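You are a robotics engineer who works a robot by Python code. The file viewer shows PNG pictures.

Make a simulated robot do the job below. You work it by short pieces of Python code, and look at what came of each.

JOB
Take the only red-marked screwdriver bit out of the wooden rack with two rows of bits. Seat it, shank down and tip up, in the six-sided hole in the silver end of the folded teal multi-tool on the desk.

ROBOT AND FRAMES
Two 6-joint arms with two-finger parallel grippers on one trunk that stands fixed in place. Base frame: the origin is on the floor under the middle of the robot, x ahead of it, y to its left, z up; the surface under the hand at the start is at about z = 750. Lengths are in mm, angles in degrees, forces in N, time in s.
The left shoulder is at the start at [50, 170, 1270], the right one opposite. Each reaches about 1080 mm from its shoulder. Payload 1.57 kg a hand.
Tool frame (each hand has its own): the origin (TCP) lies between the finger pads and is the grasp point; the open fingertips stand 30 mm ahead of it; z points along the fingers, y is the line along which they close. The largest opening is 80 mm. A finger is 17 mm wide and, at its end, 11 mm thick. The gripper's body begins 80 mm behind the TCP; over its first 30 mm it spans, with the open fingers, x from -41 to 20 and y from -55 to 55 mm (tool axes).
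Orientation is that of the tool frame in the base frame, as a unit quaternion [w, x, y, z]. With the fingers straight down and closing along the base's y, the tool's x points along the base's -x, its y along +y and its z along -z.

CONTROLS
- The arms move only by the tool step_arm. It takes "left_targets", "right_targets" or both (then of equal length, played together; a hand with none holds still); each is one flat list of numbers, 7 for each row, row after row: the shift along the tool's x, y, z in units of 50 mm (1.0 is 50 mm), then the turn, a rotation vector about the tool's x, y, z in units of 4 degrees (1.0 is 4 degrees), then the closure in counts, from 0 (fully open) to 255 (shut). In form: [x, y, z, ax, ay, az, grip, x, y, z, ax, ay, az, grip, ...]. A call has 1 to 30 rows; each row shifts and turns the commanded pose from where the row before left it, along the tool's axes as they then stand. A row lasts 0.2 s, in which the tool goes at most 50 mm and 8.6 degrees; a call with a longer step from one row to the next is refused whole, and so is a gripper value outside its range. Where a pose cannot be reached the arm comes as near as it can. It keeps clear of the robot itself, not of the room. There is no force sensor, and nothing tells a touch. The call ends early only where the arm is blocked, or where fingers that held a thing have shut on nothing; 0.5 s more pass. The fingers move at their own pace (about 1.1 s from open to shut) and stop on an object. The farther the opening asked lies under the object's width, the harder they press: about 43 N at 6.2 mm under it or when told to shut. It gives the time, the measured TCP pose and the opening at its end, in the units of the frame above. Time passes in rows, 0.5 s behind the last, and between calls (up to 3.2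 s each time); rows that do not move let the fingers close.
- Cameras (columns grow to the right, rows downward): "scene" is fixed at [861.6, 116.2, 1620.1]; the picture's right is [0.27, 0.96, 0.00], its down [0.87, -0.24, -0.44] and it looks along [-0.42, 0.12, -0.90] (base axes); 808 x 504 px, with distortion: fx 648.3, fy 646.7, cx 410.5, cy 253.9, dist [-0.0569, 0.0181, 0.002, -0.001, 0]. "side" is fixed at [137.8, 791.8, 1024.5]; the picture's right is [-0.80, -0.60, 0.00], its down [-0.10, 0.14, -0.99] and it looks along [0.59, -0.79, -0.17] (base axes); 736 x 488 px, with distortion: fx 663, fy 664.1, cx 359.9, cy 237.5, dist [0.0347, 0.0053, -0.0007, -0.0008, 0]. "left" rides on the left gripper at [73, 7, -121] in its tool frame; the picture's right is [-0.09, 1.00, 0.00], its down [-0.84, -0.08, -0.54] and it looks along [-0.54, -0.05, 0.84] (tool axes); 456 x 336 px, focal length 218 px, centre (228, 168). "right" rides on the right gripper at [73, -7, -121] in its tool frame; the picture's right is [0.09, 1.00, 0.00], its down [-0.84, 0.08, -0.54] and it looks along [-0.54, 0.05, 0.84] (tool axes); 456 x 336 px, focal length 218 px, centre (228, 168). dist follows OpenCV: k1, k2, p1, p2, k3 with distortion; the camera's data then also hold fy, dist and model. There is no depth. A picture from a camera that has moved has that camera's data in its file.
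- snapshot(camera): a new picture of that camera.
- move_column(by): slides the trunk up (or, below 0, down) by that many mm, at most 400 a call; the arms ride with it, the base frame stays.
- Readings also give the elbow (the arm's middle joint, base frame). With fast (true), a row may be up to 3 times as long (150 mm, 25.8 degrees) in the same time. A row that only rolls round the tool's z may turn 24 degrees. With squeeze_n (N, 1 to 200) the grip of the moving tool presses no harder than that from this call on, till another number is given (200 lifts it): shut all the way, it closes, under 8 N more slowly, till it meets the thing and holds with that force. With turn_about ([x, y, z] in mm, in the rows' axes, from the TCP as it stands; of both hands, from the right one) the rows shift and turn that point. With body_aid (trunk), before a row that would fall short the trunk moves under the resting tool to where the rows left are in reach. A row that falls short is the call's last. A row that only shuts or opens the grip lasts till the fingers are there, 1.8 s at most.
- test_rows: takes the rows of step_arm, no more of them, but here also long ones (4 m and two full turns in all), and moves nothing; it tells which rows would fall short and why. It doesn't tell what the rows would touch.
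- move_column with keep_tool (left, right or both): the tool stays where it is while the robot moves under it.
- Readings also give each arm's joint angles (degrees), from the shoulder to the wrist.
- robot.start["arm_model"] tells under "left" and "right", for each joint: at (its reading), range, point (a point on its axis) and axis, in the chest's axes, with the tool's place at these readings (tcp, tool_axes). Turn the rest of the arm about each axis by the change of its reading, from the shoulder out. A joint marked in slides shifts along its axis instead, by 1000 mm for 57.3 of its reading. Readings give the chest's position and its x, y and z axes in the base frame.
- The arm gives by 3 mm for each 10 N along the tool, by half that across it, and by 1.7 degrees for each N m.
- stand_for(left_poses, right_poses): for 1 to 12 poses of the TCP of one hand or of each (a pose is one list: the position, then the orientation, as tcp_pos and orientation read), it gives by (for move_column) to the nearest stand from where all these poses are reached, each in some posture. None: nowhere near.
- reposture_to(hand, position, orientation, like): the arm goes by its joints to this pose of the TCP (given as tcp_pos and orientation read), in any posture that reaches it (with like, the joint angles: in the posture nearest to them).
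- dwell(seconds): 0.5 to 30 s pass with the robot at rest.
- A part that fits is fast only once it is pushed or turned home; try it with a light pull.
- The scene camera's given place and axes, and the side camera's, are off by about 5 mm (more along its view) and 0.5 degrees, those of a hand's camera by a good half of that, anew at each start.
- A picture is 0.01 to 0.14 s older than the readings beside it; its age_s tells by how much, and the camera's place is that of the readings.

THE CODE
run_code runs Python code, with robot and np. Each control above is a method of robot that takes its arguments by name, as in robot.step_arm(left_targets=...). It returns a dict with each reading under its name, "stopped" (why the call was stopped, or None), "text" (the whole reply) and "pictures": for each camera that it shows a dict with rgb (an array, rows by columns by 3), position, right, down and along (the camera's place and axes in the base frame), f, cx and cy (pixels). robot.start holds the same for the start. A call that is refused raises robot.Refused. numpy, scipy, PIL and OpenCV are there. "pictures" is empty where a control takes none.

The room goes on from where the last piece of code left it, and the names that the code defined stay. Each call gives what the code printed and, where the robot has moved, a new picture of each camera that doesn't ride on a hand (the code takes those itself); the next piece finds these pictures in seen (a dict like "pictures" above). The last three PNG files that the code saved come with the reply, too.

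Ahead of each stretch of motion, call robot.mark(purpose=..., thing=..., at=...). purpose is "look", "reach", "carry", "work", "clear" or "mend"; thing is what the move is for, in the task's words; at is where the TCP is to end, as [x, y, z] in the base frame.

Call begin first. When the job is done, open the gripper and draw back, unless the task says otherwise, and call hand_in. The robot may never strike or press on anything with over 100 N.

Request:
begin()

```text
The code runs in /workdir/runs/start0.
t: 0.0
left_tcp_pos: [793.4, 170.3, 1048.1]
left_orientation: [-0.001, 0.0, 1.0, 0.0]
left_width: 80.1
left_joint angles: [0.0, 0.0, 8.9, 10.7, 0.0, -90.0, 0.0]
left_elbow: [692.4, 168.6, 1269.5]
right_tcp_pos: [681.0, -17.8, 1048.0]
right_orientation: [0.0, 0.0, 1.0, 0.0]
right_width: 79.8
right_joint angles: [-13.5, 0.0, 7.0, 7.2, 0.0, -89.9, 13.5]
right_elbow: [584.0, -42.6, 1269.3]
trunk travel left (down, up): [-775.0, 195.0]
chest position: [0.6, 1.1, 1269.3]
chest axes: [[1.0, -0.0002, -0.0008], [0.0002, 1.0, -0.0002], [0.0008, 0.0002, 1.0]]
at 0 s; pictures: scene, side
```

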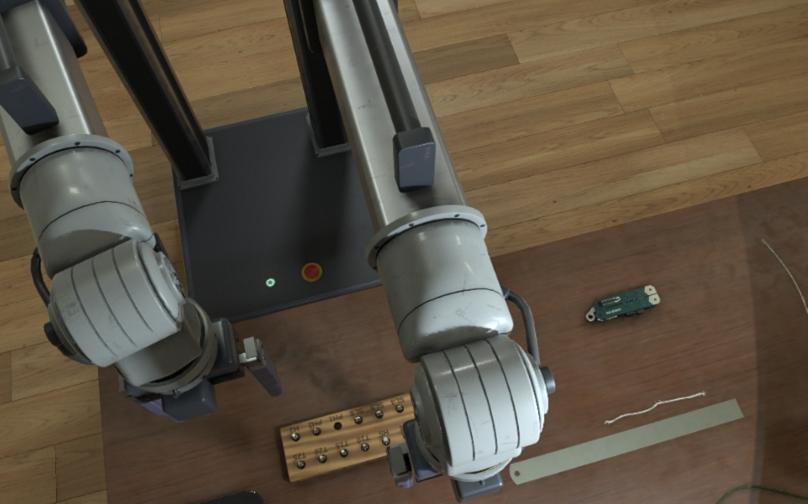

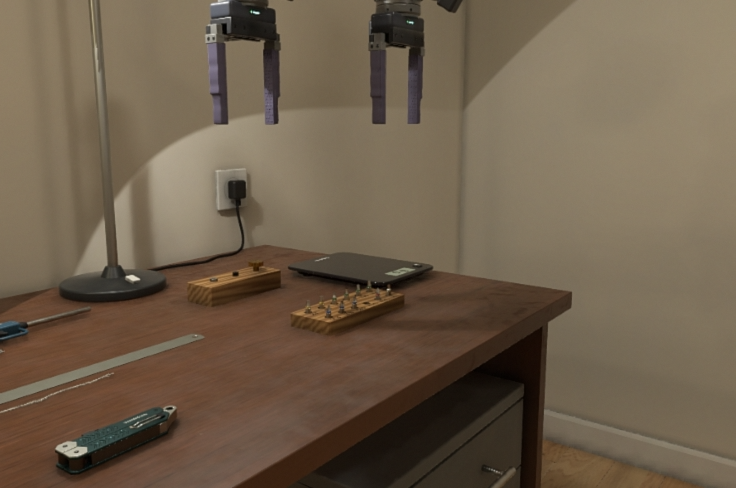

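```python
from PIL import Image
import cv2
print(robot.start.keys())
print(robot.start['arm_model'])
P={}
for c in ['scene','side','left','right']:
    r=robot.snapshot(camera=c)
    P[c]=r['pictures'][c]
    print(c,{k:v for k,v in P[c].items() if k!='rgb'})
def crop(p,box,s,name):
    im=Image.fromarray(p['rgb']).crop(box)
    im.resize((im.width*s,im.height*s),Image.BICUBIC).save(name)
crop(P['left'],(0,0,456,336),3,'l.png')
crop(P['right'],(0,0,456,336),3,'r.png')
crop(P['scene'],(270,380,440,490),7,'s.png')
```

```text
dict_keys(['stopped', 'text', 't', 'left_tcp_pos', 'left_orientation', 'left_width', 'left_joint angles', 'left_elbow', 'right_tcp_pos', 'right_orientation', 'right_width', 'right_joint angles', 'right_elbow', 'trunk travel left (down, up)', 'chest position', 'chest axes', 'pictures', 'arm_model'])
{'left': {'at': [0.0, 0.0, 8.91, 10.71, 0.0, -90.01, 0.0], 'range': [[-107.0, 107.0], [0.0, 0.0], [0.0, 14.0], [0.0, 14.0], [-164.0, 164.0], [-115.0, 115.0], [-172.0, 172.0]], 'point': [[49.1, 169.8, -109.2], [49.0, 169.7, 0.8], [484.6, 169.7, 1.1], [691.6, 169.7, 1.3], [691.6, 169.7, 1.3], [791.6, 169.7, 1.3], [791.6, 169.7, -63.7]], 'axis': [[-0.0008, -0.0002, 1.0], [0.0, 0.0, 0.0], [1.0, 0.0, 0.0008], [1.0, 0.0, 0.0008], [-1.0, 0.0, -0.0008], [0.0, -1.0, -0.0003], [-0.0007, -0.0003, 1.0]], 'slides': [False, False, True, True, False, False, False], 'tcp': [791.7, 169.8, -218.7], 'tool_axes': [[-1.0, 0.0, -0.0007], [0.0, 1.0, 0.0003], [0.0007, 0.0003, -1.0]]}, 'right': {'at': [-13.5, 0.0, 6.98, 7.2, 0.0, -89.91, 13.5], 'range': [[-107.0, 107.0], [0.0, 0.0], [0.0, 14.0], [0.0, 14.0], [-164.0, 164.0], [-115.0, 115.0], [-172.0, 172.0]], 'point': [[49.1, -170.2, -109.3], [49.0, -170.3, 0.7], [439.8, -76.4, 1.0], [581.4, -42.4, 1.1], [581.4, -42.4, 1.1], [678.7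, -19.1, 1.2], [678.8, -19.0, -63.8]], 'axis': [[0.0008, 0.0002, -1.0], [0.0, 0.0, 0.0], [0.9724, 0.2335, 0.0008], [0.9724, 0.2335, 0.0008], [0.9724, 0.2335, 0.0008], [0.2335, -0.9724, -0.0001], [0.0024, 0.0007, -1.0]], 'slides': [False, False, True, True, False, False, False], 'tcp': [679.2, -18.9, -218.8], 'tool_axes': [[-1.0, 0.0, -0.0024], [0.0001, 1.0, 0.0007], [0.0024, 0.0007, -1.0]]}}
scene {'position': array([ 861.6,  116.2, 1620.1]), 'right': array([0.2671, 0.9637, 0.    ]), 'down': array([ 0.8668, -0.2402, -0.437 ]), 'along': array([-0.4211,  0.1167, -0.8995]), 'f': 648.3, 'cx': 410.5, 'cy': 253.9, 'fy': 646.7, 'dist': array([-0.0569,  0.0181,  0.002 , -0.001 ,  0.    ]), 'model': 'radial', 'age_s': 0.103}
side {'position': array([ 137.8,  791.8, 1024.5]), 'right': array([-0.798 , -0.6026,  0.    ]), 'down': array([-0.1028,  0.1361, -0.9853]), 'along': array([ 0.5938, -0.7863, -0.1706]), 'f': 663.0, 'cx': 359.9, 'cy': 237.5, 'fy': 664.1, 'dist': array([ 0.0347,  0.0053, -0.0007, -0.0008,  0.    ]), 'model': 'radial', 'age_s': 0.122}
left {'position': array([ 720.6,  176. , 1168.8]), 'right': array([ 9.230e-02,  9.957e-01, -4.000e-04]), 'down': array([ 0.8375, -0.0775,  0.541 ]), 'along': array([ 0.5387, -0.0502, -0.841 ]), 'f': 217.9, 'cx': 228.0, 'cy': 168.0, 'age_s': 0.11}
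right {'position': array([ 608.8,  -25.2, 1169.6]), 'right': array([-0.0916,  0.9958,  0.0014]), 'down': array([0.8369, 0.0762, 0.5421]), 'along': array([ 0.5397,  0.0509, -0.8403]), 'f': 217.9, 'cx': 228.0, 'cy': 168.0, 'age_s': 0.1}
at 0 s; pictures: l.png, r.png, s.png
```

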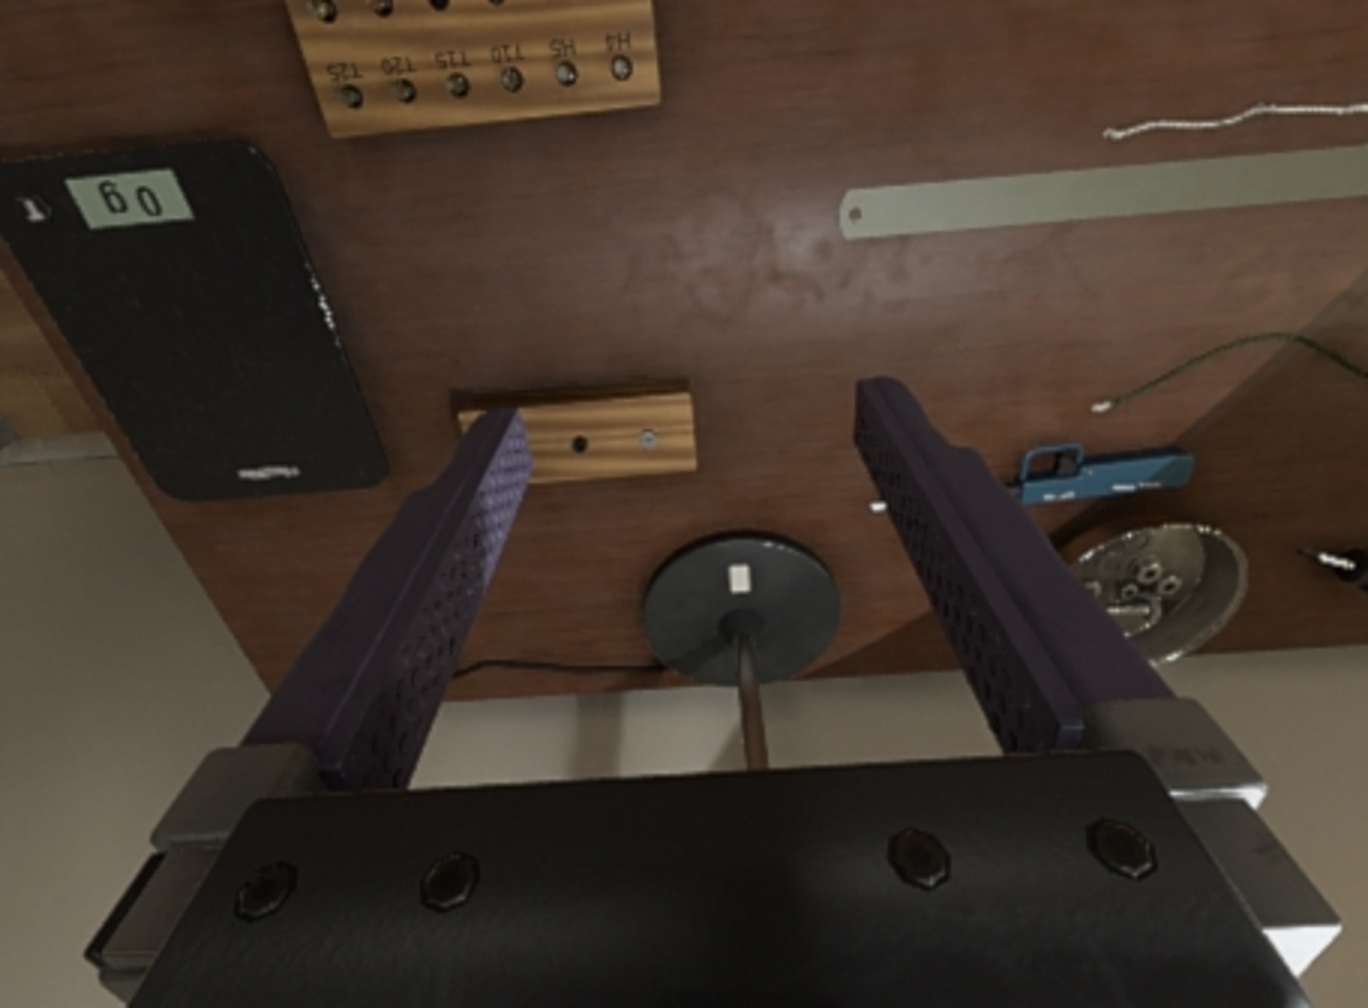

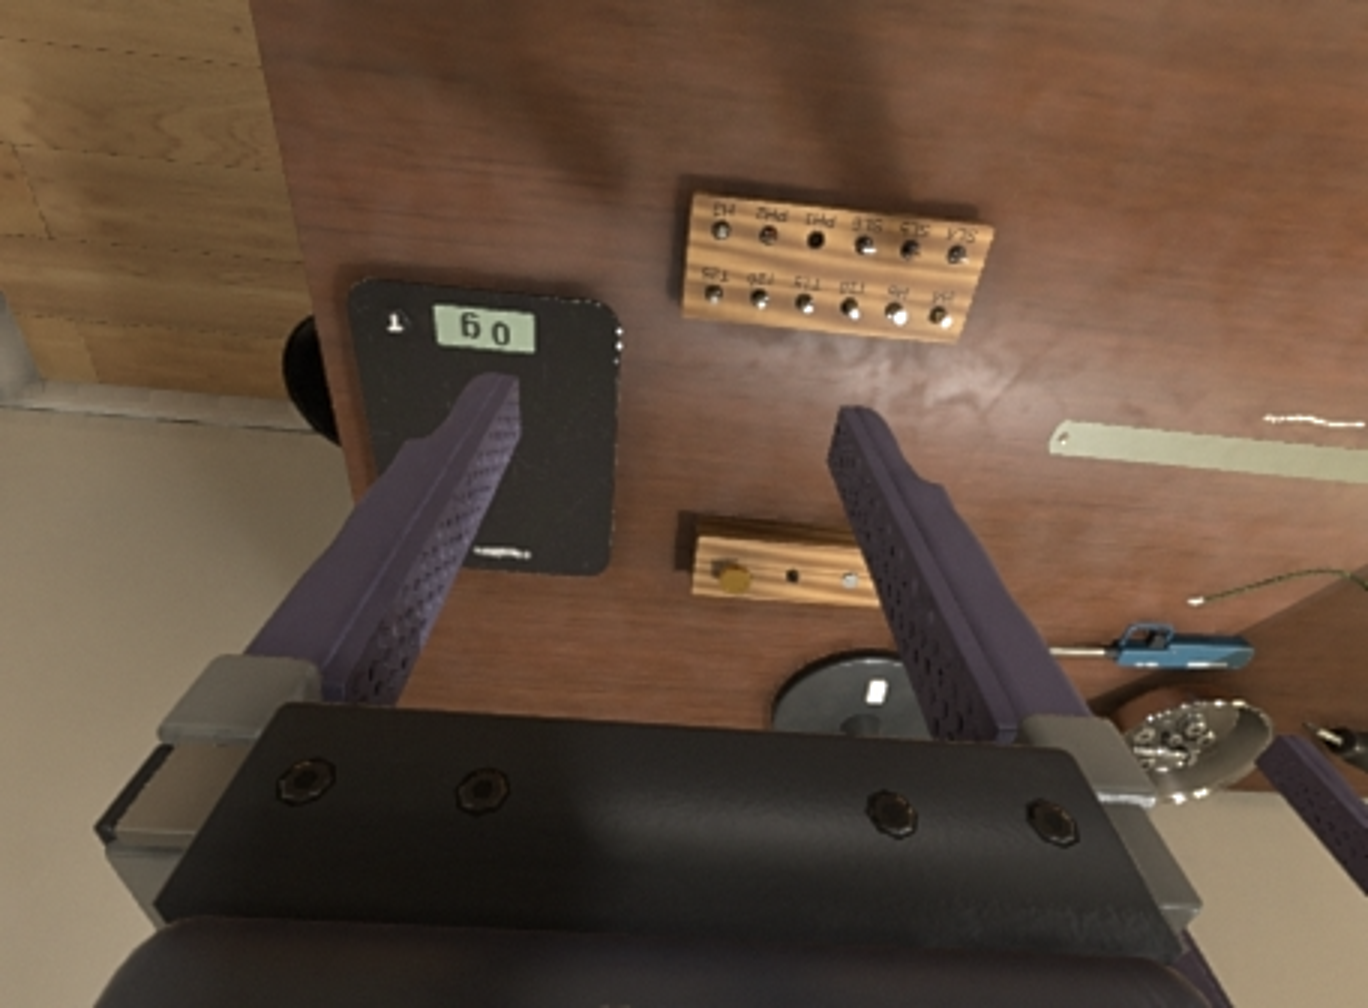

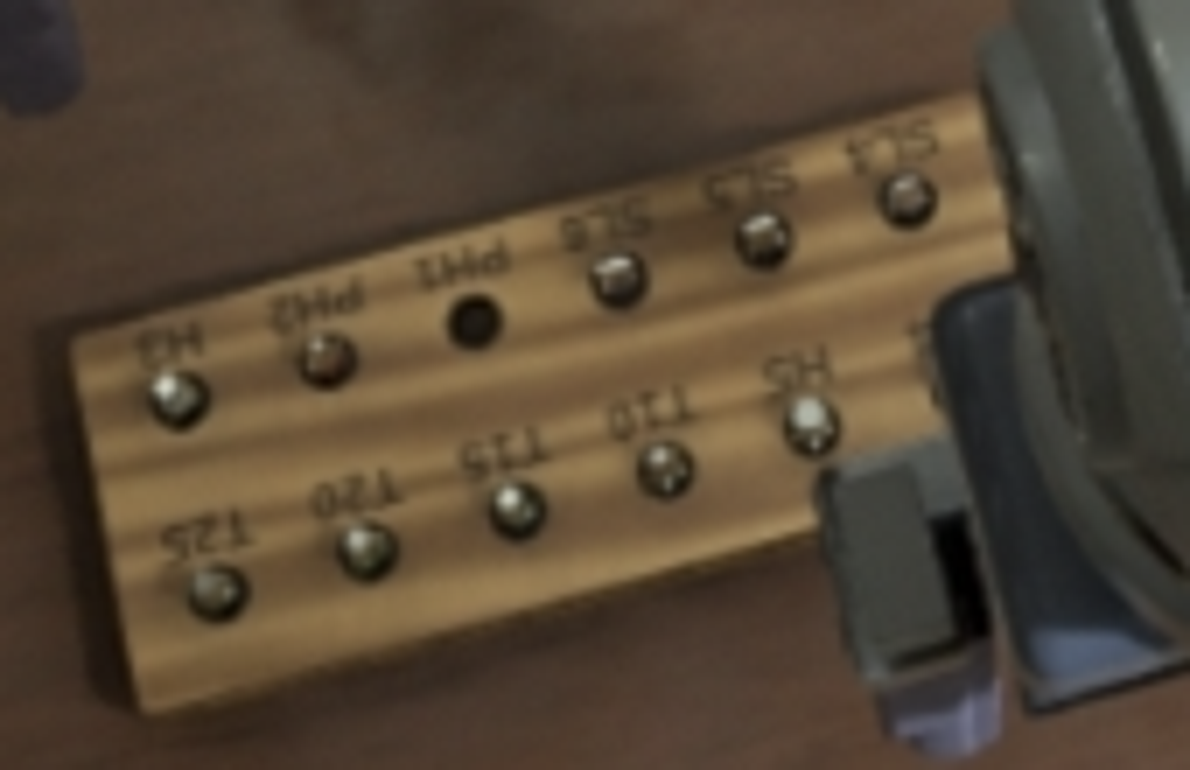

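```python
def avg(c,n=8):
    a=[]
    for i in range(n):
        p=robot.snapshot(camera=c)['pictures'][c]
        a.append(p['rgb'].astype(float))
    p=dict(p); p['rgb']=np.clip(np.mean(a,0)+.5,0,255).astype(np.uint8); p['sd']=np.std(a,0).mean()
    return p
for c in ['scene','side','right']:
    P[c]=avg(c,6); print(P[c]['sd'])
crop(P['side'],(280,265,420,345),9,'a.png')
crop(P['side'],(45,395,195,485),8,'b.png')
crop(P['scene'],(575,270,675,335),12,'c.png')
```

```text
0.6632488361921933
0.6800775540915895
2.8935438199891776
at 0 s; pictures: a.png, b.png, c.png
```

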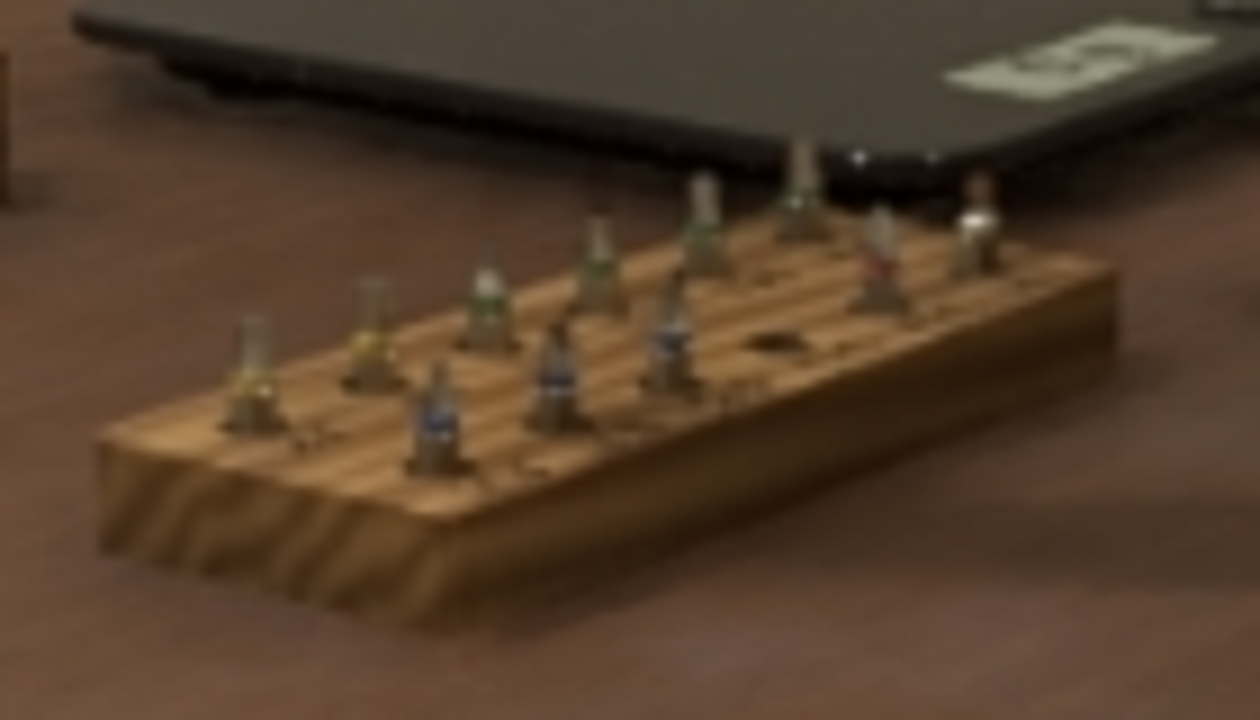

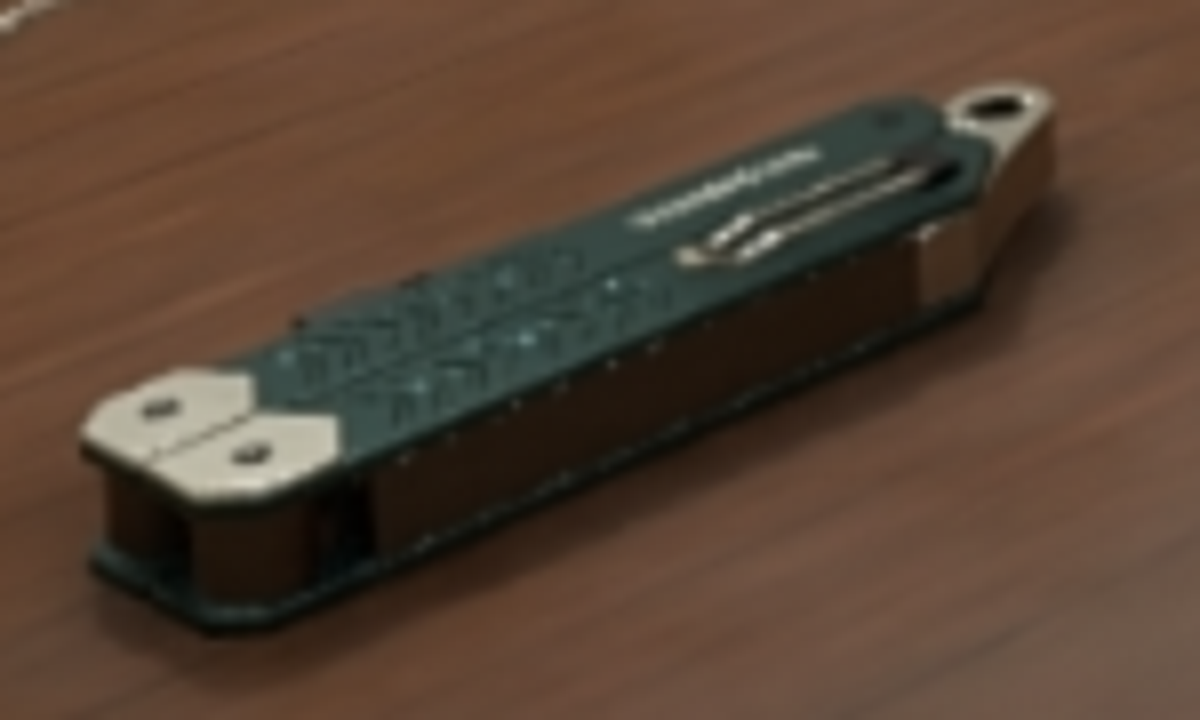

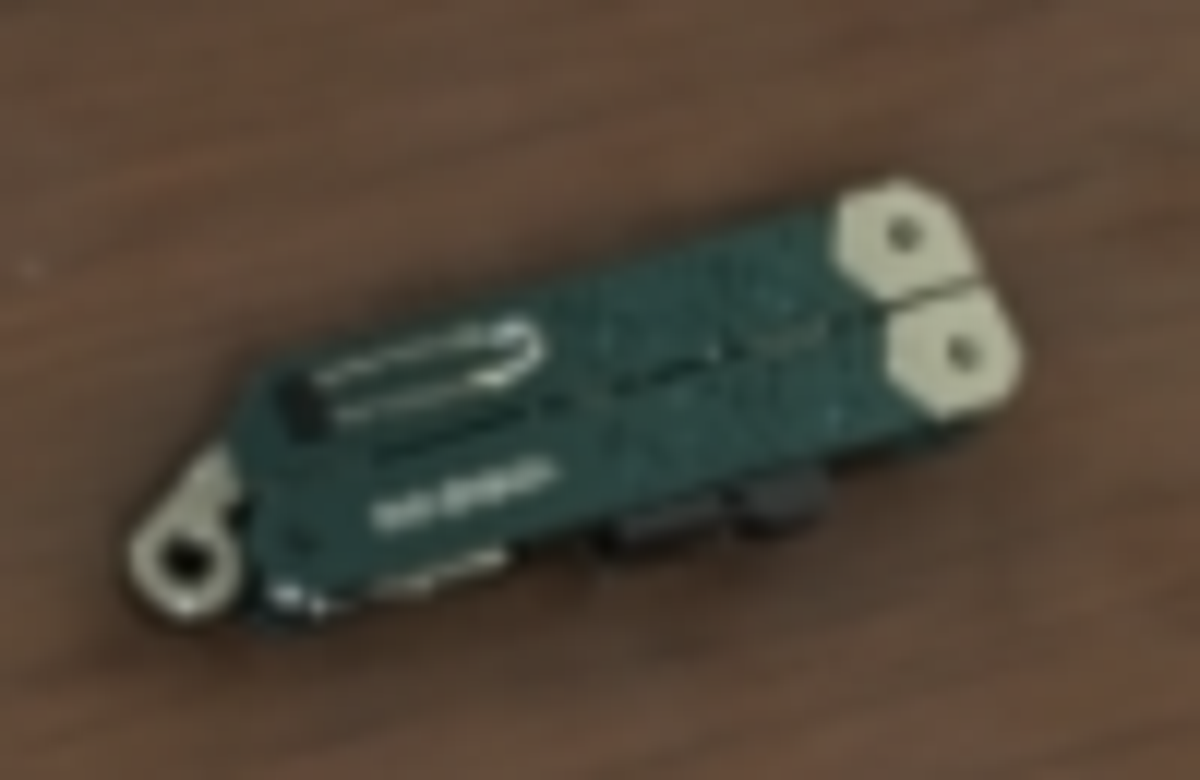

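```python
from scipy.spatial.transform import Rotation as Rot
from scipy.optimize import least_squares
def K(p): return np.array([[p['f'],0,p['cx']],[0,p.get('fy',p['f']),p['cy']],[0,0,1.]])
def Rm(p): return np.array([p['right'],p['down'],p['along']])
# pixel coordinates: continuous, (0,0) = picture corner
def ray(p,uv):
    d=np.array(p.get('dist',np.zeros(5)),float)
    x=cv2.undistortPoints(np.array([[uv]],float),K(p),d)[0,0]
    v=Rm(p).T@np.array([x[0],x[1],1]); return np.array(p['position']),v/np.linalg.norm(v)
def proj(p,X):
    X=np.atleast_2d(np.array(X,float)); Xc=(X-p['position'])@Rm(p).T
    d=np.array(p.get('dist',np.zeros(5)),float)
    return cv2.projectPoints(Xc,np.zeros(3),np.zeros(3),K(p),d)[0][:,0]
def onz(p,uv,z):
    o,v=ray(p,uv); return o+v*(z-o[2])/v[2]
def tri(*a):
    A=np.zeros((3,3));b=np.zeros(3);rs=[]
    for p,uv in a:
        o,v=ray(p,uv);M=np.eye(3)-np.outer(v,v);A+=M;b+=M@o;rs.append((o,M))
    X=np.linalg.solve(A,b);return X.round(1),[round(float(np.linalg.norm(M@(X-o))),1) for o,M in rs]
np.set_printoptions(suppress=True,precision=2)
S,D,Rr,L=P['scene'],P['side'],P['right'],P['left']
print('hole',tri((S,(590.5,316.6)),(D,(169.5,408.25))))
print('screwA',tri((S,(575+903/12,270+234/12)),(D,(45+251/8,395+453/8))))
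print('screwB',tri((S,(575+963/12,270+354/12)),(D,(45+160/8,395+408/8))))
print('PH1 hole',tri((S,(270+474/7,380+321/7)),(D,(280+778/9,265+342/9)),(Rr,(816/3,240/3))))
print('PH1 hole',tri((S,(270+474/7,380+321/7)),(D,(280+778/9,265+342/9))))
print('PH1 hole',tri((Rr,(816/3,240/3)),(D,(280+778/9,265+342/9))))
print('PH2 base',tri((S,(270+327/7,380+360/7)),(D,(280+880/9,265+303/9)),(Rr,(768/3,235/3))))
print('PH2 tip',tri((S,(270+322/7,380+355/7)),(D,(280+880/9,265+205/9))))
print('corner',tri((S,(270+72/7,380+340/7)),(D,(280+1115/9,265+262/9)),(Rr,(694/3,194/3))))
print('corner',tri((L,(660/3,103/3)),(D,(280+97/9,265+438/9)),(Rr,(959/3,343/3))))
print('corner',tri((L,(333/3,137/3)),(S,(270+145/7,380+714/7)),(Rr,(682/3,316/3))))
crop(P['right'],(220,55,340,125),10,'a.png')
```

```text
hole (array([622.8, 441.8, 768. ]), [2.7, 2.7])
screwA (array([608.9, 539. , 771.6]), [2.7, 2.7])
screwB (array([625. , 539.3, 771.5]), [2.9, 2.9])
PH1 hole (array([677.5,  63.4, 772.2]), [6.3, 1.8, 5.4])
PH1 hole (array([676.3,  68. , 774.5]), [2.8, 2.8])
PH1 hole (array([678.5,  58.5, 772.3]), [1.2, 1.2])
PH2 base (array([677.4,  35.6, 772.7]), [6.4, 1.6, 5.7])
PH2 tip (array([677.6,  40.5, 790.5]), [3.7, 3.7])
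corner (array([660.9,  -8.8, 772.9]), [6.1, 1.4, 5.7])
corner (array([729.1, 161.3, 771.4]), [1.8, 1.0, 1.9])
corner (array([728.7, -10.2, 768.9]), [3.1, 7.2, 4.6])
at 0 s; pictures: a.png
```

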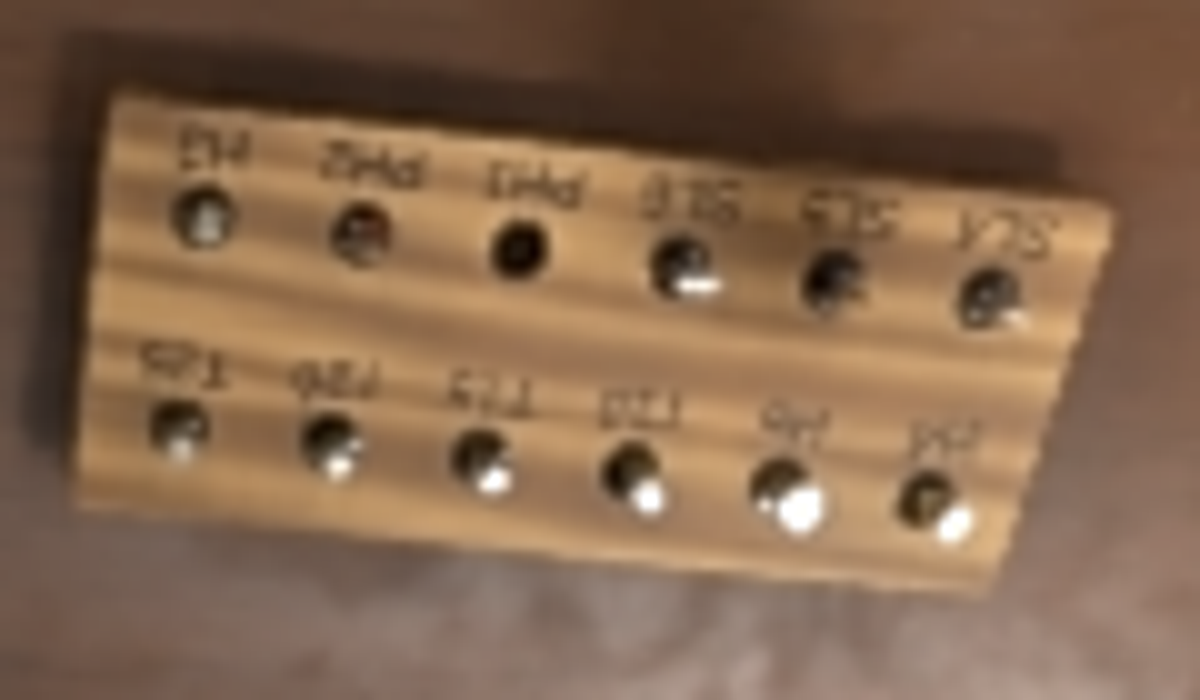

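```python
for rows in ([0,0,0.2,0,0,0,0],[0,0,1,0,0,0,0],[0,0,1,0,0,0,0]*4):
    r=robot.test_rows(left_targets=rows); print(r['text'],'\n')
    r=robot.test_rows(left_targets=rows,right_targets=rows); print(r['text'],'\n----')
print(robot.stand_for(left_poses=[[678,32,802,0,0,1,0],[623,437,800,0,0,1,0],[623,437,830,0,0,1,0]])['text'])
for uv in [(500,255),(808,178),(100,365),(108,500),(235,318)]: print(onz(S,uv,750))
for uv in [(350,285),(615,305),(610,570)]: print(onz(Rr,np.array(uv)/3,765))
```

```text
left hand would fall short: row 1 (row 1: the arm can't take that pose from this posture; short by 10.0 mm and 0.0 degrees; no clear posture reaches the last pose from here; with body_aid the robot looks for a place from which the rows are in reach) 

left hand would fall short: row 1 (row 1: the arm can't take that pose from this posture; short by 10.0 mm and 0.0 degrees; no clear posture reaches the last pose from here; with body_aid the robot looks for a place from which the rows are in reach)
right hand would fall short: row 1 (row 1: the arm can't take that pose from this posture; short by 10.0 mm and 0.0 degrees; no clear posture reaches the last pose from here; with body_aid the robot looks for a place from which the rows are in reach) 
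----
left hand would fall short: row 1 (row 1: the arm can't take that pose from this posture; short by 49.0 mm and 0.0 degrees; the last pose is in reach with the trunk moved by -50.0 mm; with body_aid the robot looks for a place from which the rows are in reach) 

left hand would fall short: row 1 (row 1: the arm can't take that pose from this posture; short by 49.0 mm and 0.0 degrees; the last pose is in reach with the trunk moved by -50.0 mm; with body_aid the robot looks for a place from which the rows are in reach)
right hand would fall short: row 1 (row 1: the arm can't take that pose from this posture; short by 49.0 mm and 0.0 degrees; the last pose is in reach with the trunk moved by -50.0 mm; with body_aid the robot looks for a place from which the rows are in reach) 
----
left hand would fall short: row 1, 2, 3, 4 (row 1: the arm can't take that pose from this posture; short by 49.0 mm and 0.0 degrees; the last pose is in reach with the trunk moved by -200.0 mm; with body_aid the robot looks for a place from which the rows are in reach) 

left hand would fall short: row 1, 2, 3, 4 (row 1: the arm can't take that pose from this posture; short by 49.0 mm and 0.0 degrees; the last pose is in reach with the trunk moved by -200.0 mm; with body_aid the robot looks for a place from which the rows are in reach)
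right hand would fall short: row 1, 2, 3, 4 (row 1: the arm can't take that pose from this posture; short by 49.0 mm and 0.0 degrees; the last pose is in reach with the trunk moved by -200.0 mm; with body_aid the robot looks for a place from which the rows are in reach) 
----
by: None
[491.68 357.39 750.  ]
[493.41 887.21 750.  ]
[ 504.51 -233.46  750.  ]
[ 688.07 -236.3   750.  ]
[485.51 -39.68 750.  ]
[ 729.92 -216.46  765.  ]
[727.35 -56.35 765.  ]
[935.56 -53.08 765.  ]
at 0 s; pictures: scene, side
```

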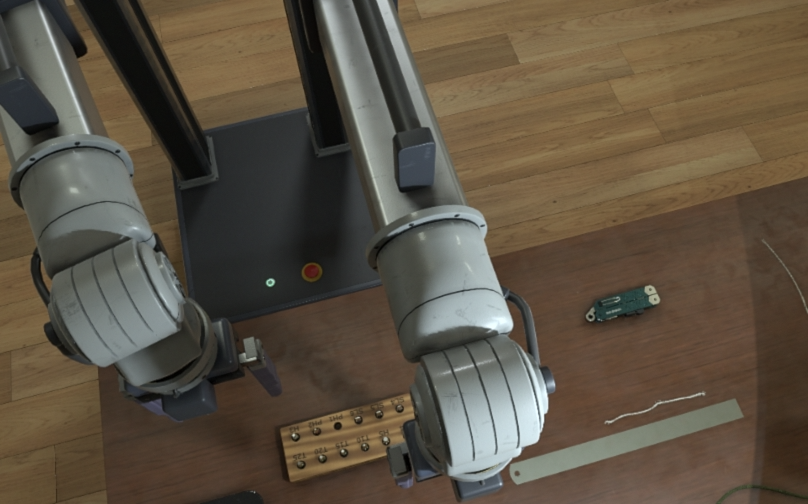

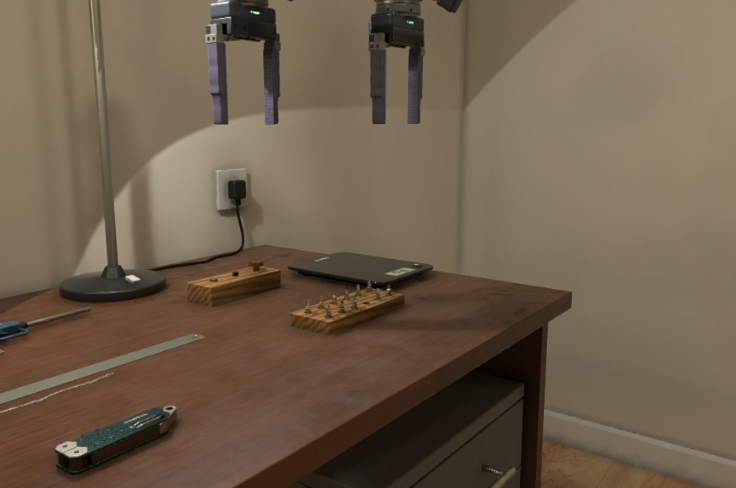

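```python
def avg(c,n=8):
    a=[]
    for i in range(n):
        r=robot.snapshot(camera=c); p=r['pictures'][c]
        a.append(p['rgb'].astype(float))
    p=dict(p); p['fl']=np.mean(a,0); p['rgb']=np.clip(p['fl']+.5,0,255).astype(np.uint8); p['sd']=np.std(a,0).mean()
    return p
V={}; ST={}
def shots(tag,cams=('left','side'),n=8):
    V[tag]={c:avg(c,n) for c in cams}; ST[tag]={k:v for k,v in cur.items() if k!='pictures'}
cur=robot.start
shots('0',('left','right','side','scene'))
def show(r):
    global cur; cur=r
    print({k:r[k] for k in ['stopped','t','left_tcp_pos','left_orientation','left_width','left_joint angles','right_tcp_pos','chest position','trunk travel left (down, up)'] if k in r})
robot.mark(purpose='reach',thing='red-marked screwdriver bit',at=[678,31,802])
r=robot.move_column(by=-215); print(r['text']); show(r)
shots('1',('left','right','side','scene'),10)
p=V['1']['right']; uv=proj(p,[678,31,772])[0]; print(uv)
crop(p,(0,0,456,336),3,'a.png')
def cropc(p,uv,w,h,s,name,gain=1):
    x0,y0=int(round(uv[0]-w/2)),int(round(uv[1]-h/2))
    q=dict(p); q['rgb']=np.clip(p['fl']*gain+.5,0,255).astype(np.uint8)
    crop(q,(x0,y0,x0+w,y0+h),s,name); print(name,'origin',x0,y0,'scale',s)
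cropc(p,uv,100,70,12,'b.png')
crop(V['1']['left'],(0,0,456,336),3,'c.png')
```

```text
t: 2.8
left_tcp_pos: [793.1, 170.0, 831.7]
left_orientation: [-0.001, 0.0, 1.0, 0.0]
left_width: 80.1
left_joint angles: [0.0, 0.0, 8.9, 10.7, 0.0, -90.0, 0.0]
left_elbow: [693.6, 170.0, 1052.9]
right_tcp_pos: [680.9, -17.9, 832.1]
right_orientation: [0.0, 0.0, 1.0, 0.0]
right_width: 79.8
right_joint angles: [-13.5, 0.0, 7.0, 7.2, 0.0, -89.9, 13.5]
right_elbow: [582.9, -42.1, 1054.0]
trunk travel left (down, up): [-560.0, 410.0]
chest position: [1.1, 0.7, 1054.0]
chest axes: [[1.0, 0.0, -0.0009], [0.0, 1.0, -0.0002], [0.0009, 0.0002, 1.0]]
{'stopped': None, 't': 2.8, 'left_tcp_pos': [793.1, 170.0, 831.7], 'left_orientation': [-0.001, 0.0, 1.0, 0.0], 'left_width': 80.1, 'left_joint angles': [0.0, 0.0, 8.9, 10.7, 0.0, -90.0, 0.0], 'right_tcp_pos': [680.9, -17.9, 832.1], 'chest position': [1.1, 0.7, 1054.0], 'trunk travel left (down, up)': [-560.0, 410.0]}
[284.32 126.94]
b.png origin 234 92 scale 12
at 3 s; pictures: scene, side, a.png, b.png, c.png
```

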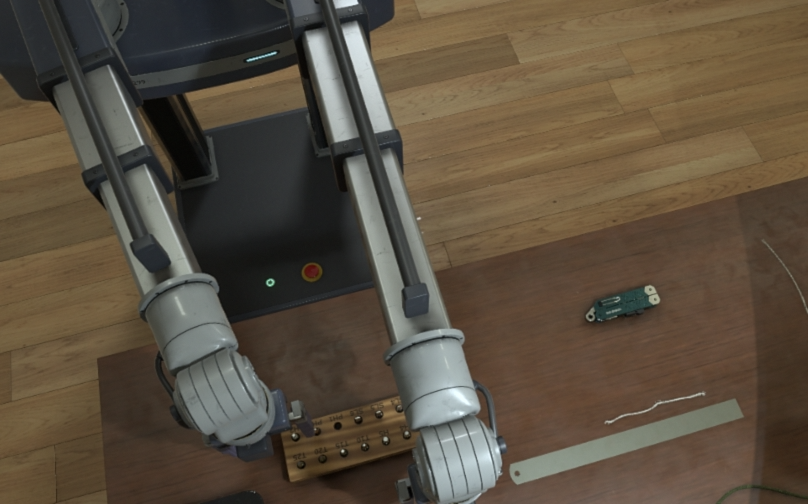

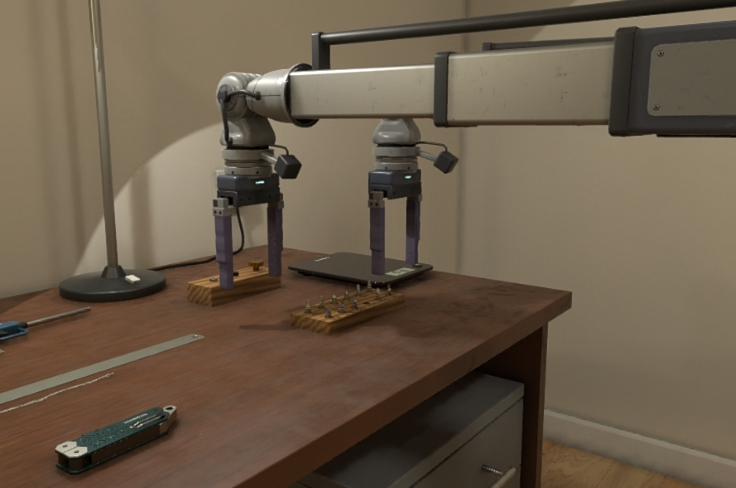

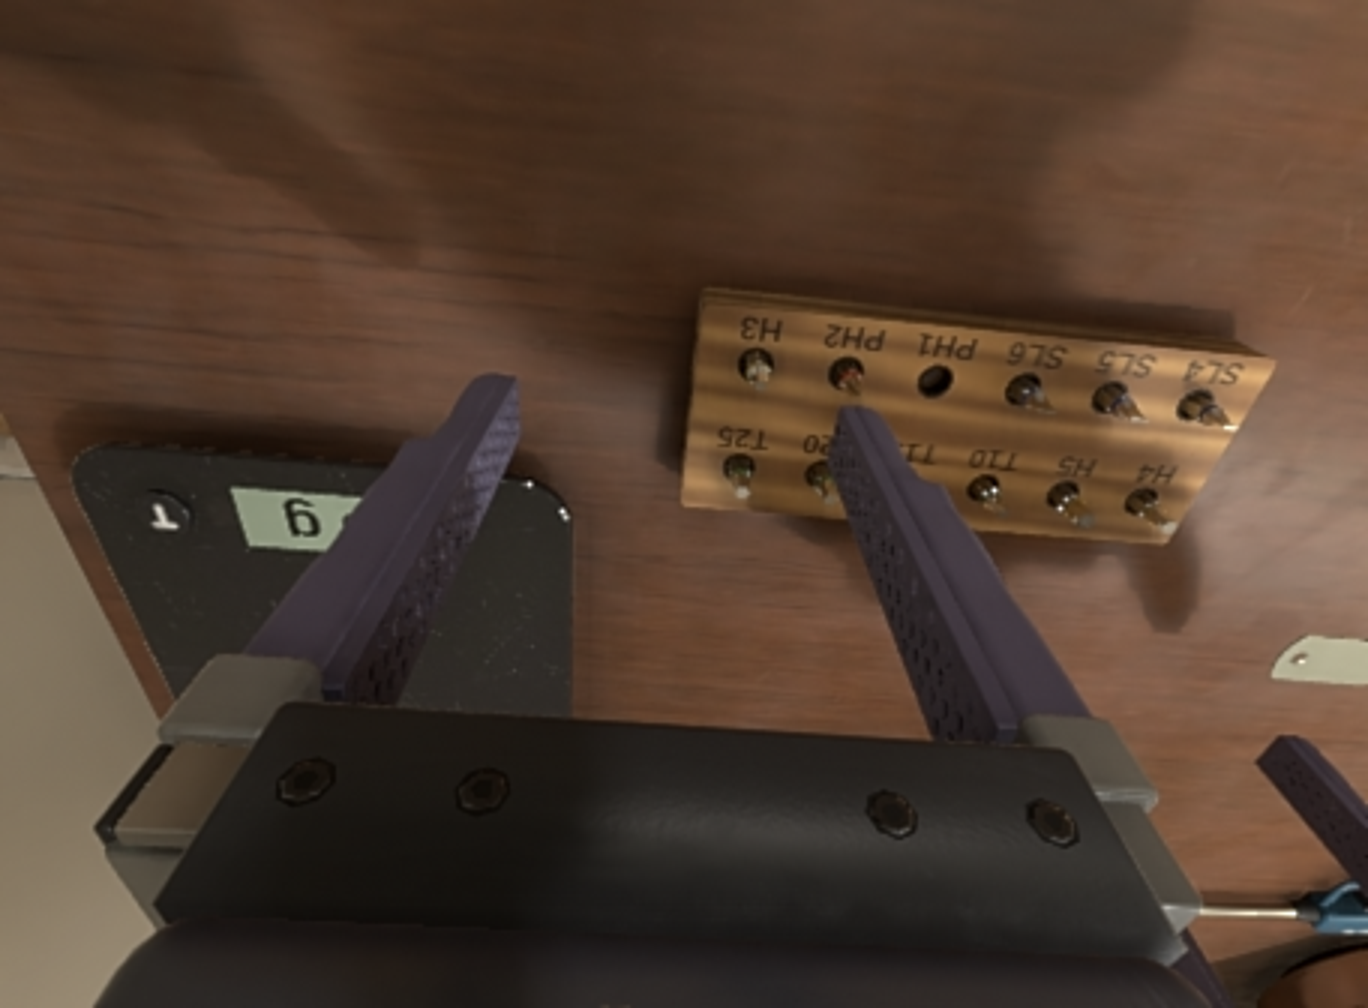

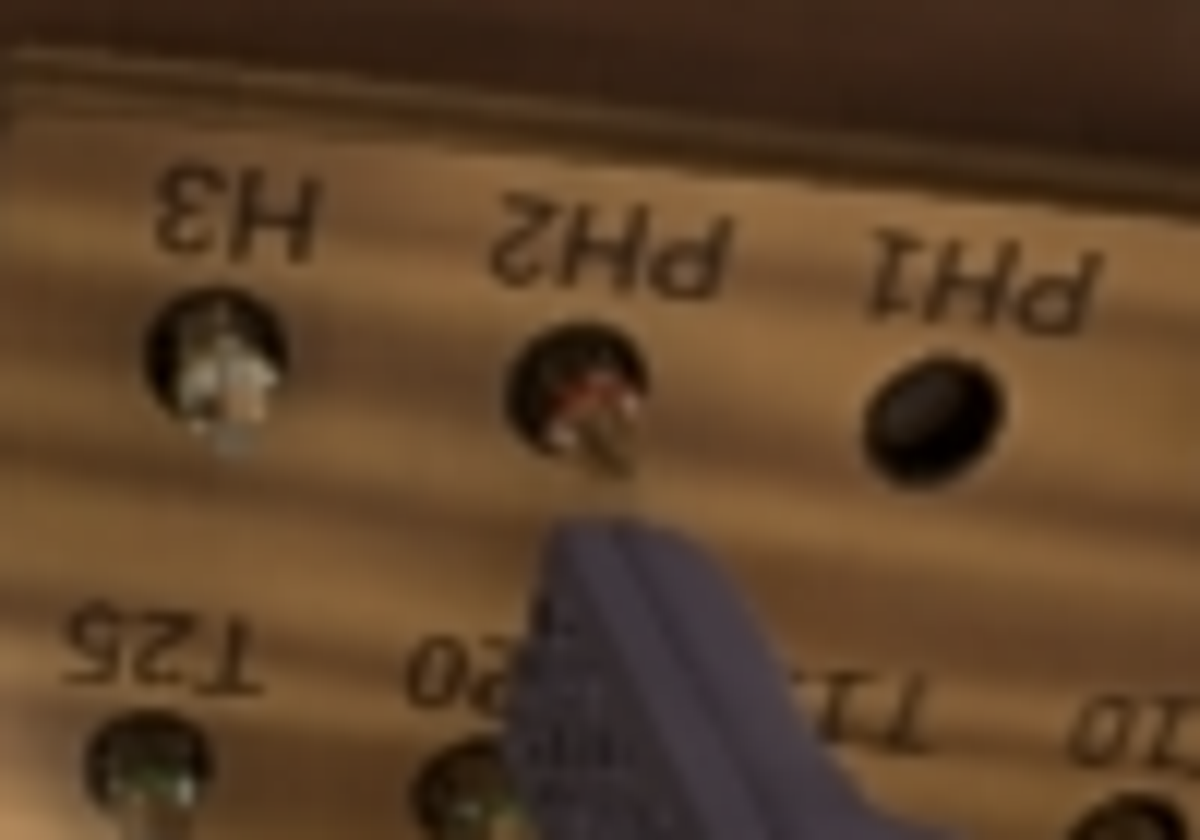

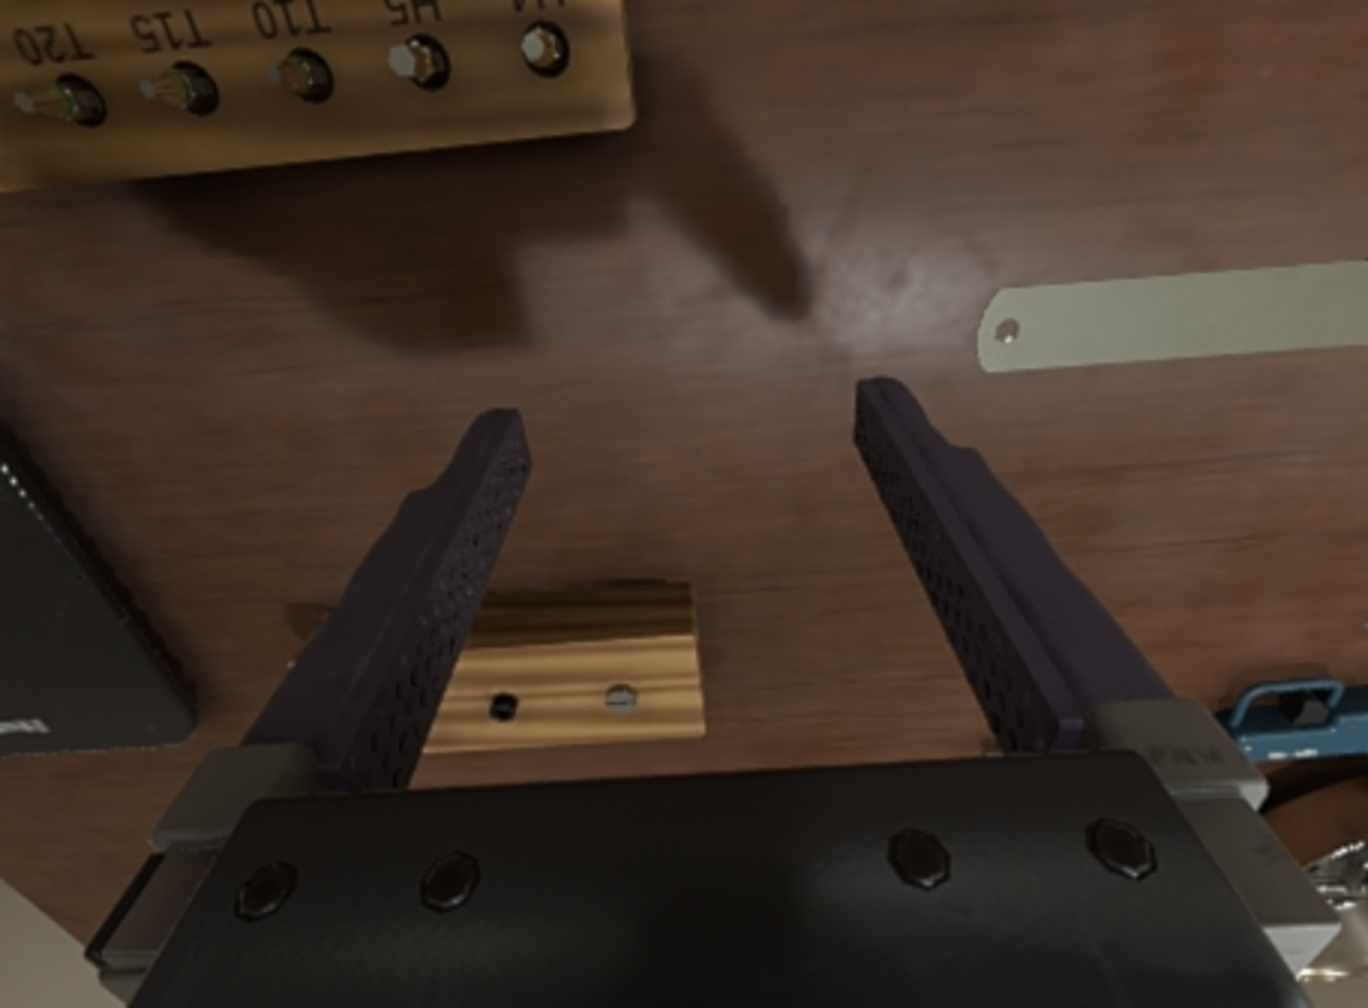

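```python
def cropc(p,uv,w,h,s,name,gain=1,gamma=1):
    x0,y0=int(round(uv[0]-w/2)),int(round(uv[1]-h/2))
    x0=max(x0,0);y0=max(y0,0)
    a=p['fl'][y0:y0+h,x0:x0+w].astype(np.float32)
    a=cv2.resize(a,None,fx=s,fy=s,interpolation=cv2.INTER_LANCZOS4)
    a=255*np.clip(a*gain/255,0,1)**gamma
    Image.fromarray(a.astype(np.uint8)).save(name); print(name,'origin',x0,y0,'scale',s)
cropc(V['1']['left'],(145,22),110,44,13,'a.png',1.3,.7)
cropc(V['1']['left'],(55,28),110,44,13,'b.png',1.6,.7)
cropc(V['1']['right'],(268,124),56,30,24,'c.png',1.6,.6)
print(V['1']['left']['sd'])
```

```text
a.png origin 90 0 scale 13
b.png origin 0 6 scale 13
c.png origin 240 109 scale 24
1.9085776331063755
at 3 s; pictures: a.png, b.png, c.png
```

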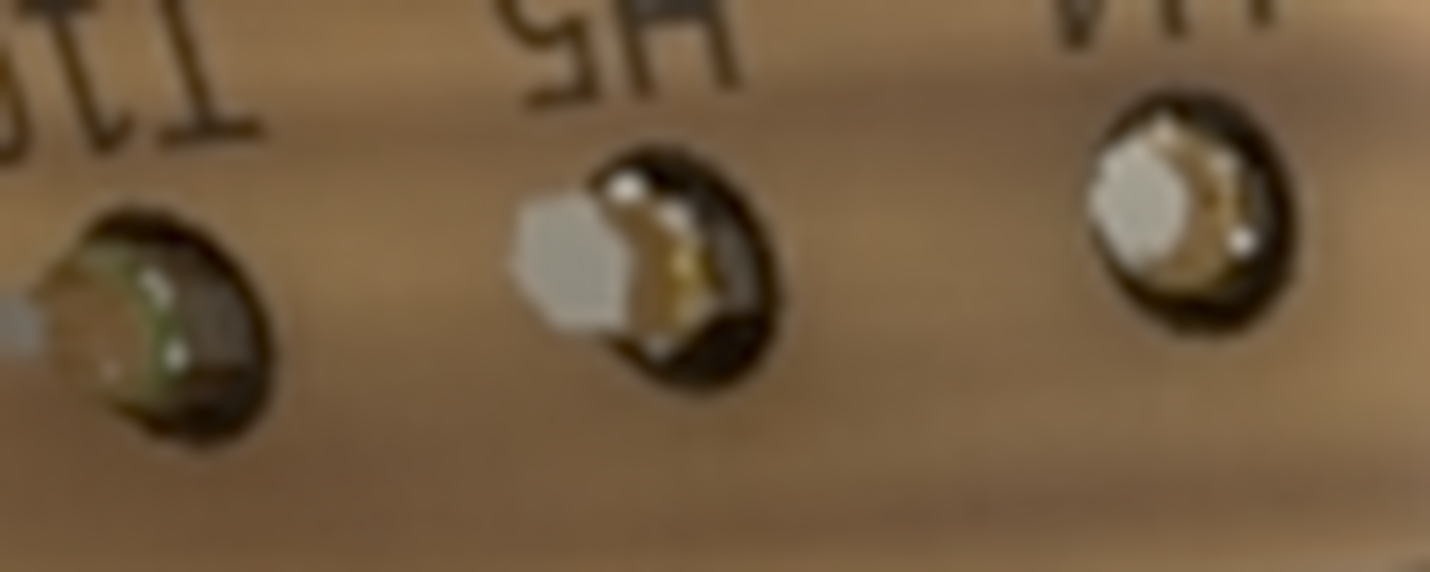

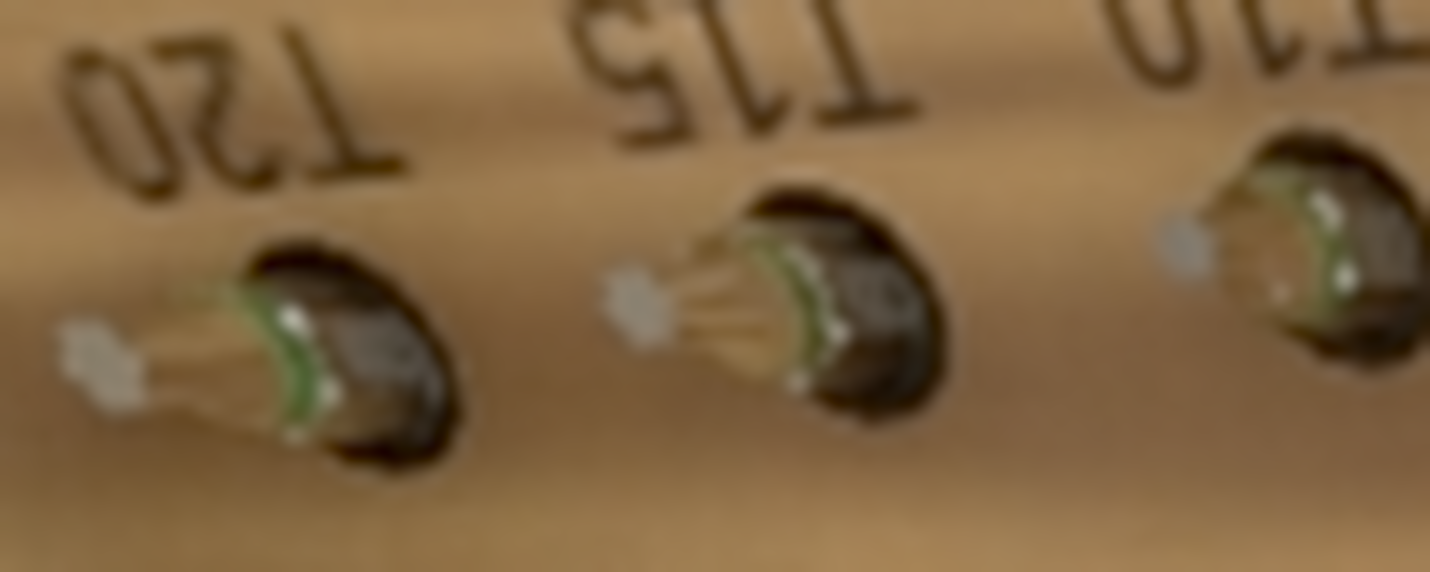

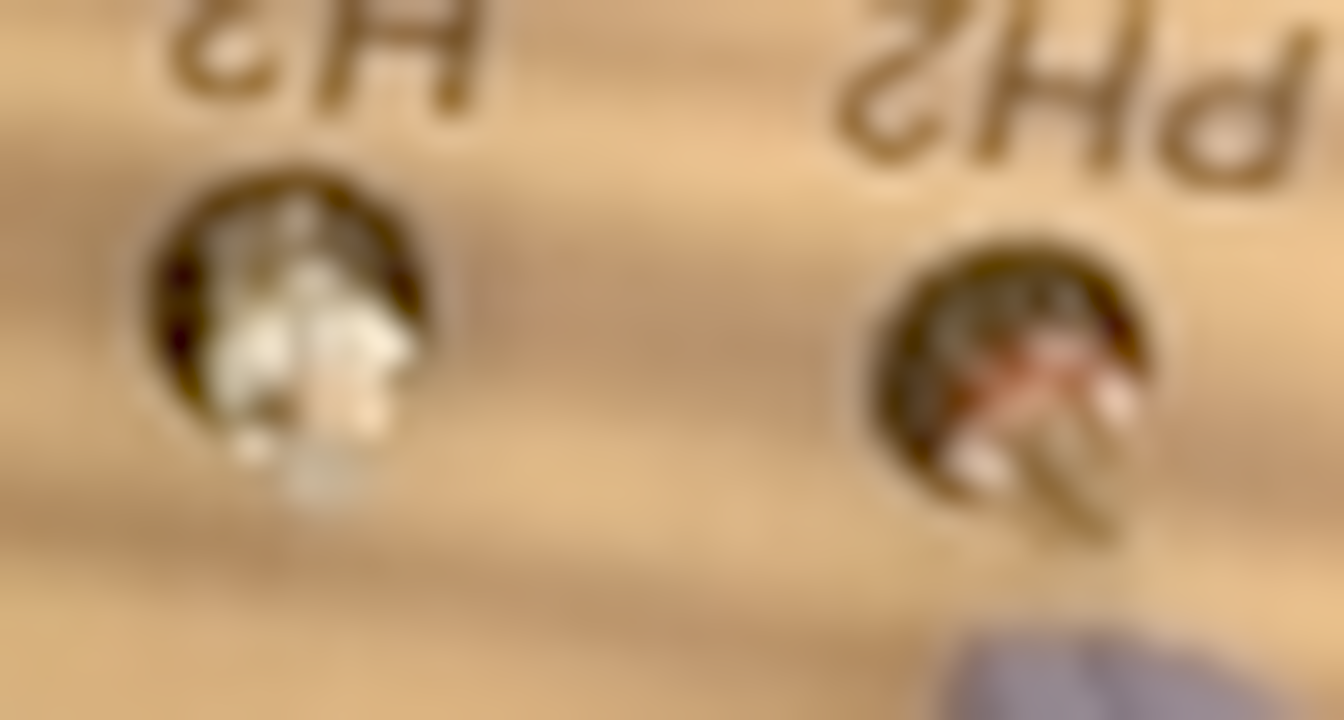

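```python
def Rq(q): return Rot.from_quat([q[1],q[2],q[3],q[0]])
R0=Rq([0,0,1,0])
def Ryaw(a): return Rot.from_euler('z',a,degrees=True)*R0
def mkrows(d,yaw0,yaw1,n,g0,g1=None,smooth=True):
    # d: shift in base frame; tool stays vertical
    if g1 is None: g1=g0
    t=np.linspace(0,1,n+1); s=(1-np.cos(np.pi*t))/2 if smooth else t
    rows=[]
    for i in range(n):
        Ra=Ryaw(yaw0+(yaw1-yaw0)*s[i]); Rb=Ryaw(yaw0+(yaw1-yaw0)*s[i+1])
        sh=Ra.inv().apply(np.array(d,float)*(s[i+1]-s[i]))/50
        rv=(Ra.inv()*Rb).as_rotvec(degrees=True)/4
        rows+= [*map(float,sh),*map(float,rv),float(round(g0+(g1-g0)*t[i+1]))]
    return rows
lr=mkrows([738-793.2,104-170.1,0],0,0,8,198)
rr=mkrows([570-681,-170+17.9,0],0,0,8,0)
print(robot.test_rows(left_targets=lr,right_targets=rr)['text'])
robot.mark(purpose='reach',thing='red-marked screwdriver bit',at=[678,31,802])
r=robot.step_arm(left_targets=lr,right_targets=rr); show(r)
shots('2',('left','right','side','scene'),10)
p=V['2']['left']; uv=proj(p,[678,31,772])[0]; print(uv)
crop(p,(0,0,456,336),3,'a.png')
cropc(p,uv,70,44,20,'b.png',1.6,.7)
crop(V['2']['right'],(0,0,456,336),3,'c.png')
```

```text
every row is in reach
{'stopped': None, 't': 5.4, 'left_tcp_pos': [736.3, 103.6, 832.6], 'left_orientation': [-0.002, 0.0, 1.0, 0.0], 'left_width': 17.7, 'left_joint angles': [-5.5, 0.0, 7.4, 9.2, 0.0, -90.2, 5.5], 'right_tcp_pos': [568.8, -171.2, 833.9], 'chest position': [1.3, -0.3, 1053.4], 'trunk travel left (down, up)': [-560.0, 410.0]}
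[127.68  61.48]
b.png origin 93 39 scale 20
at 5 s; pictures: scene, side, a.png, b.png, c.png
```

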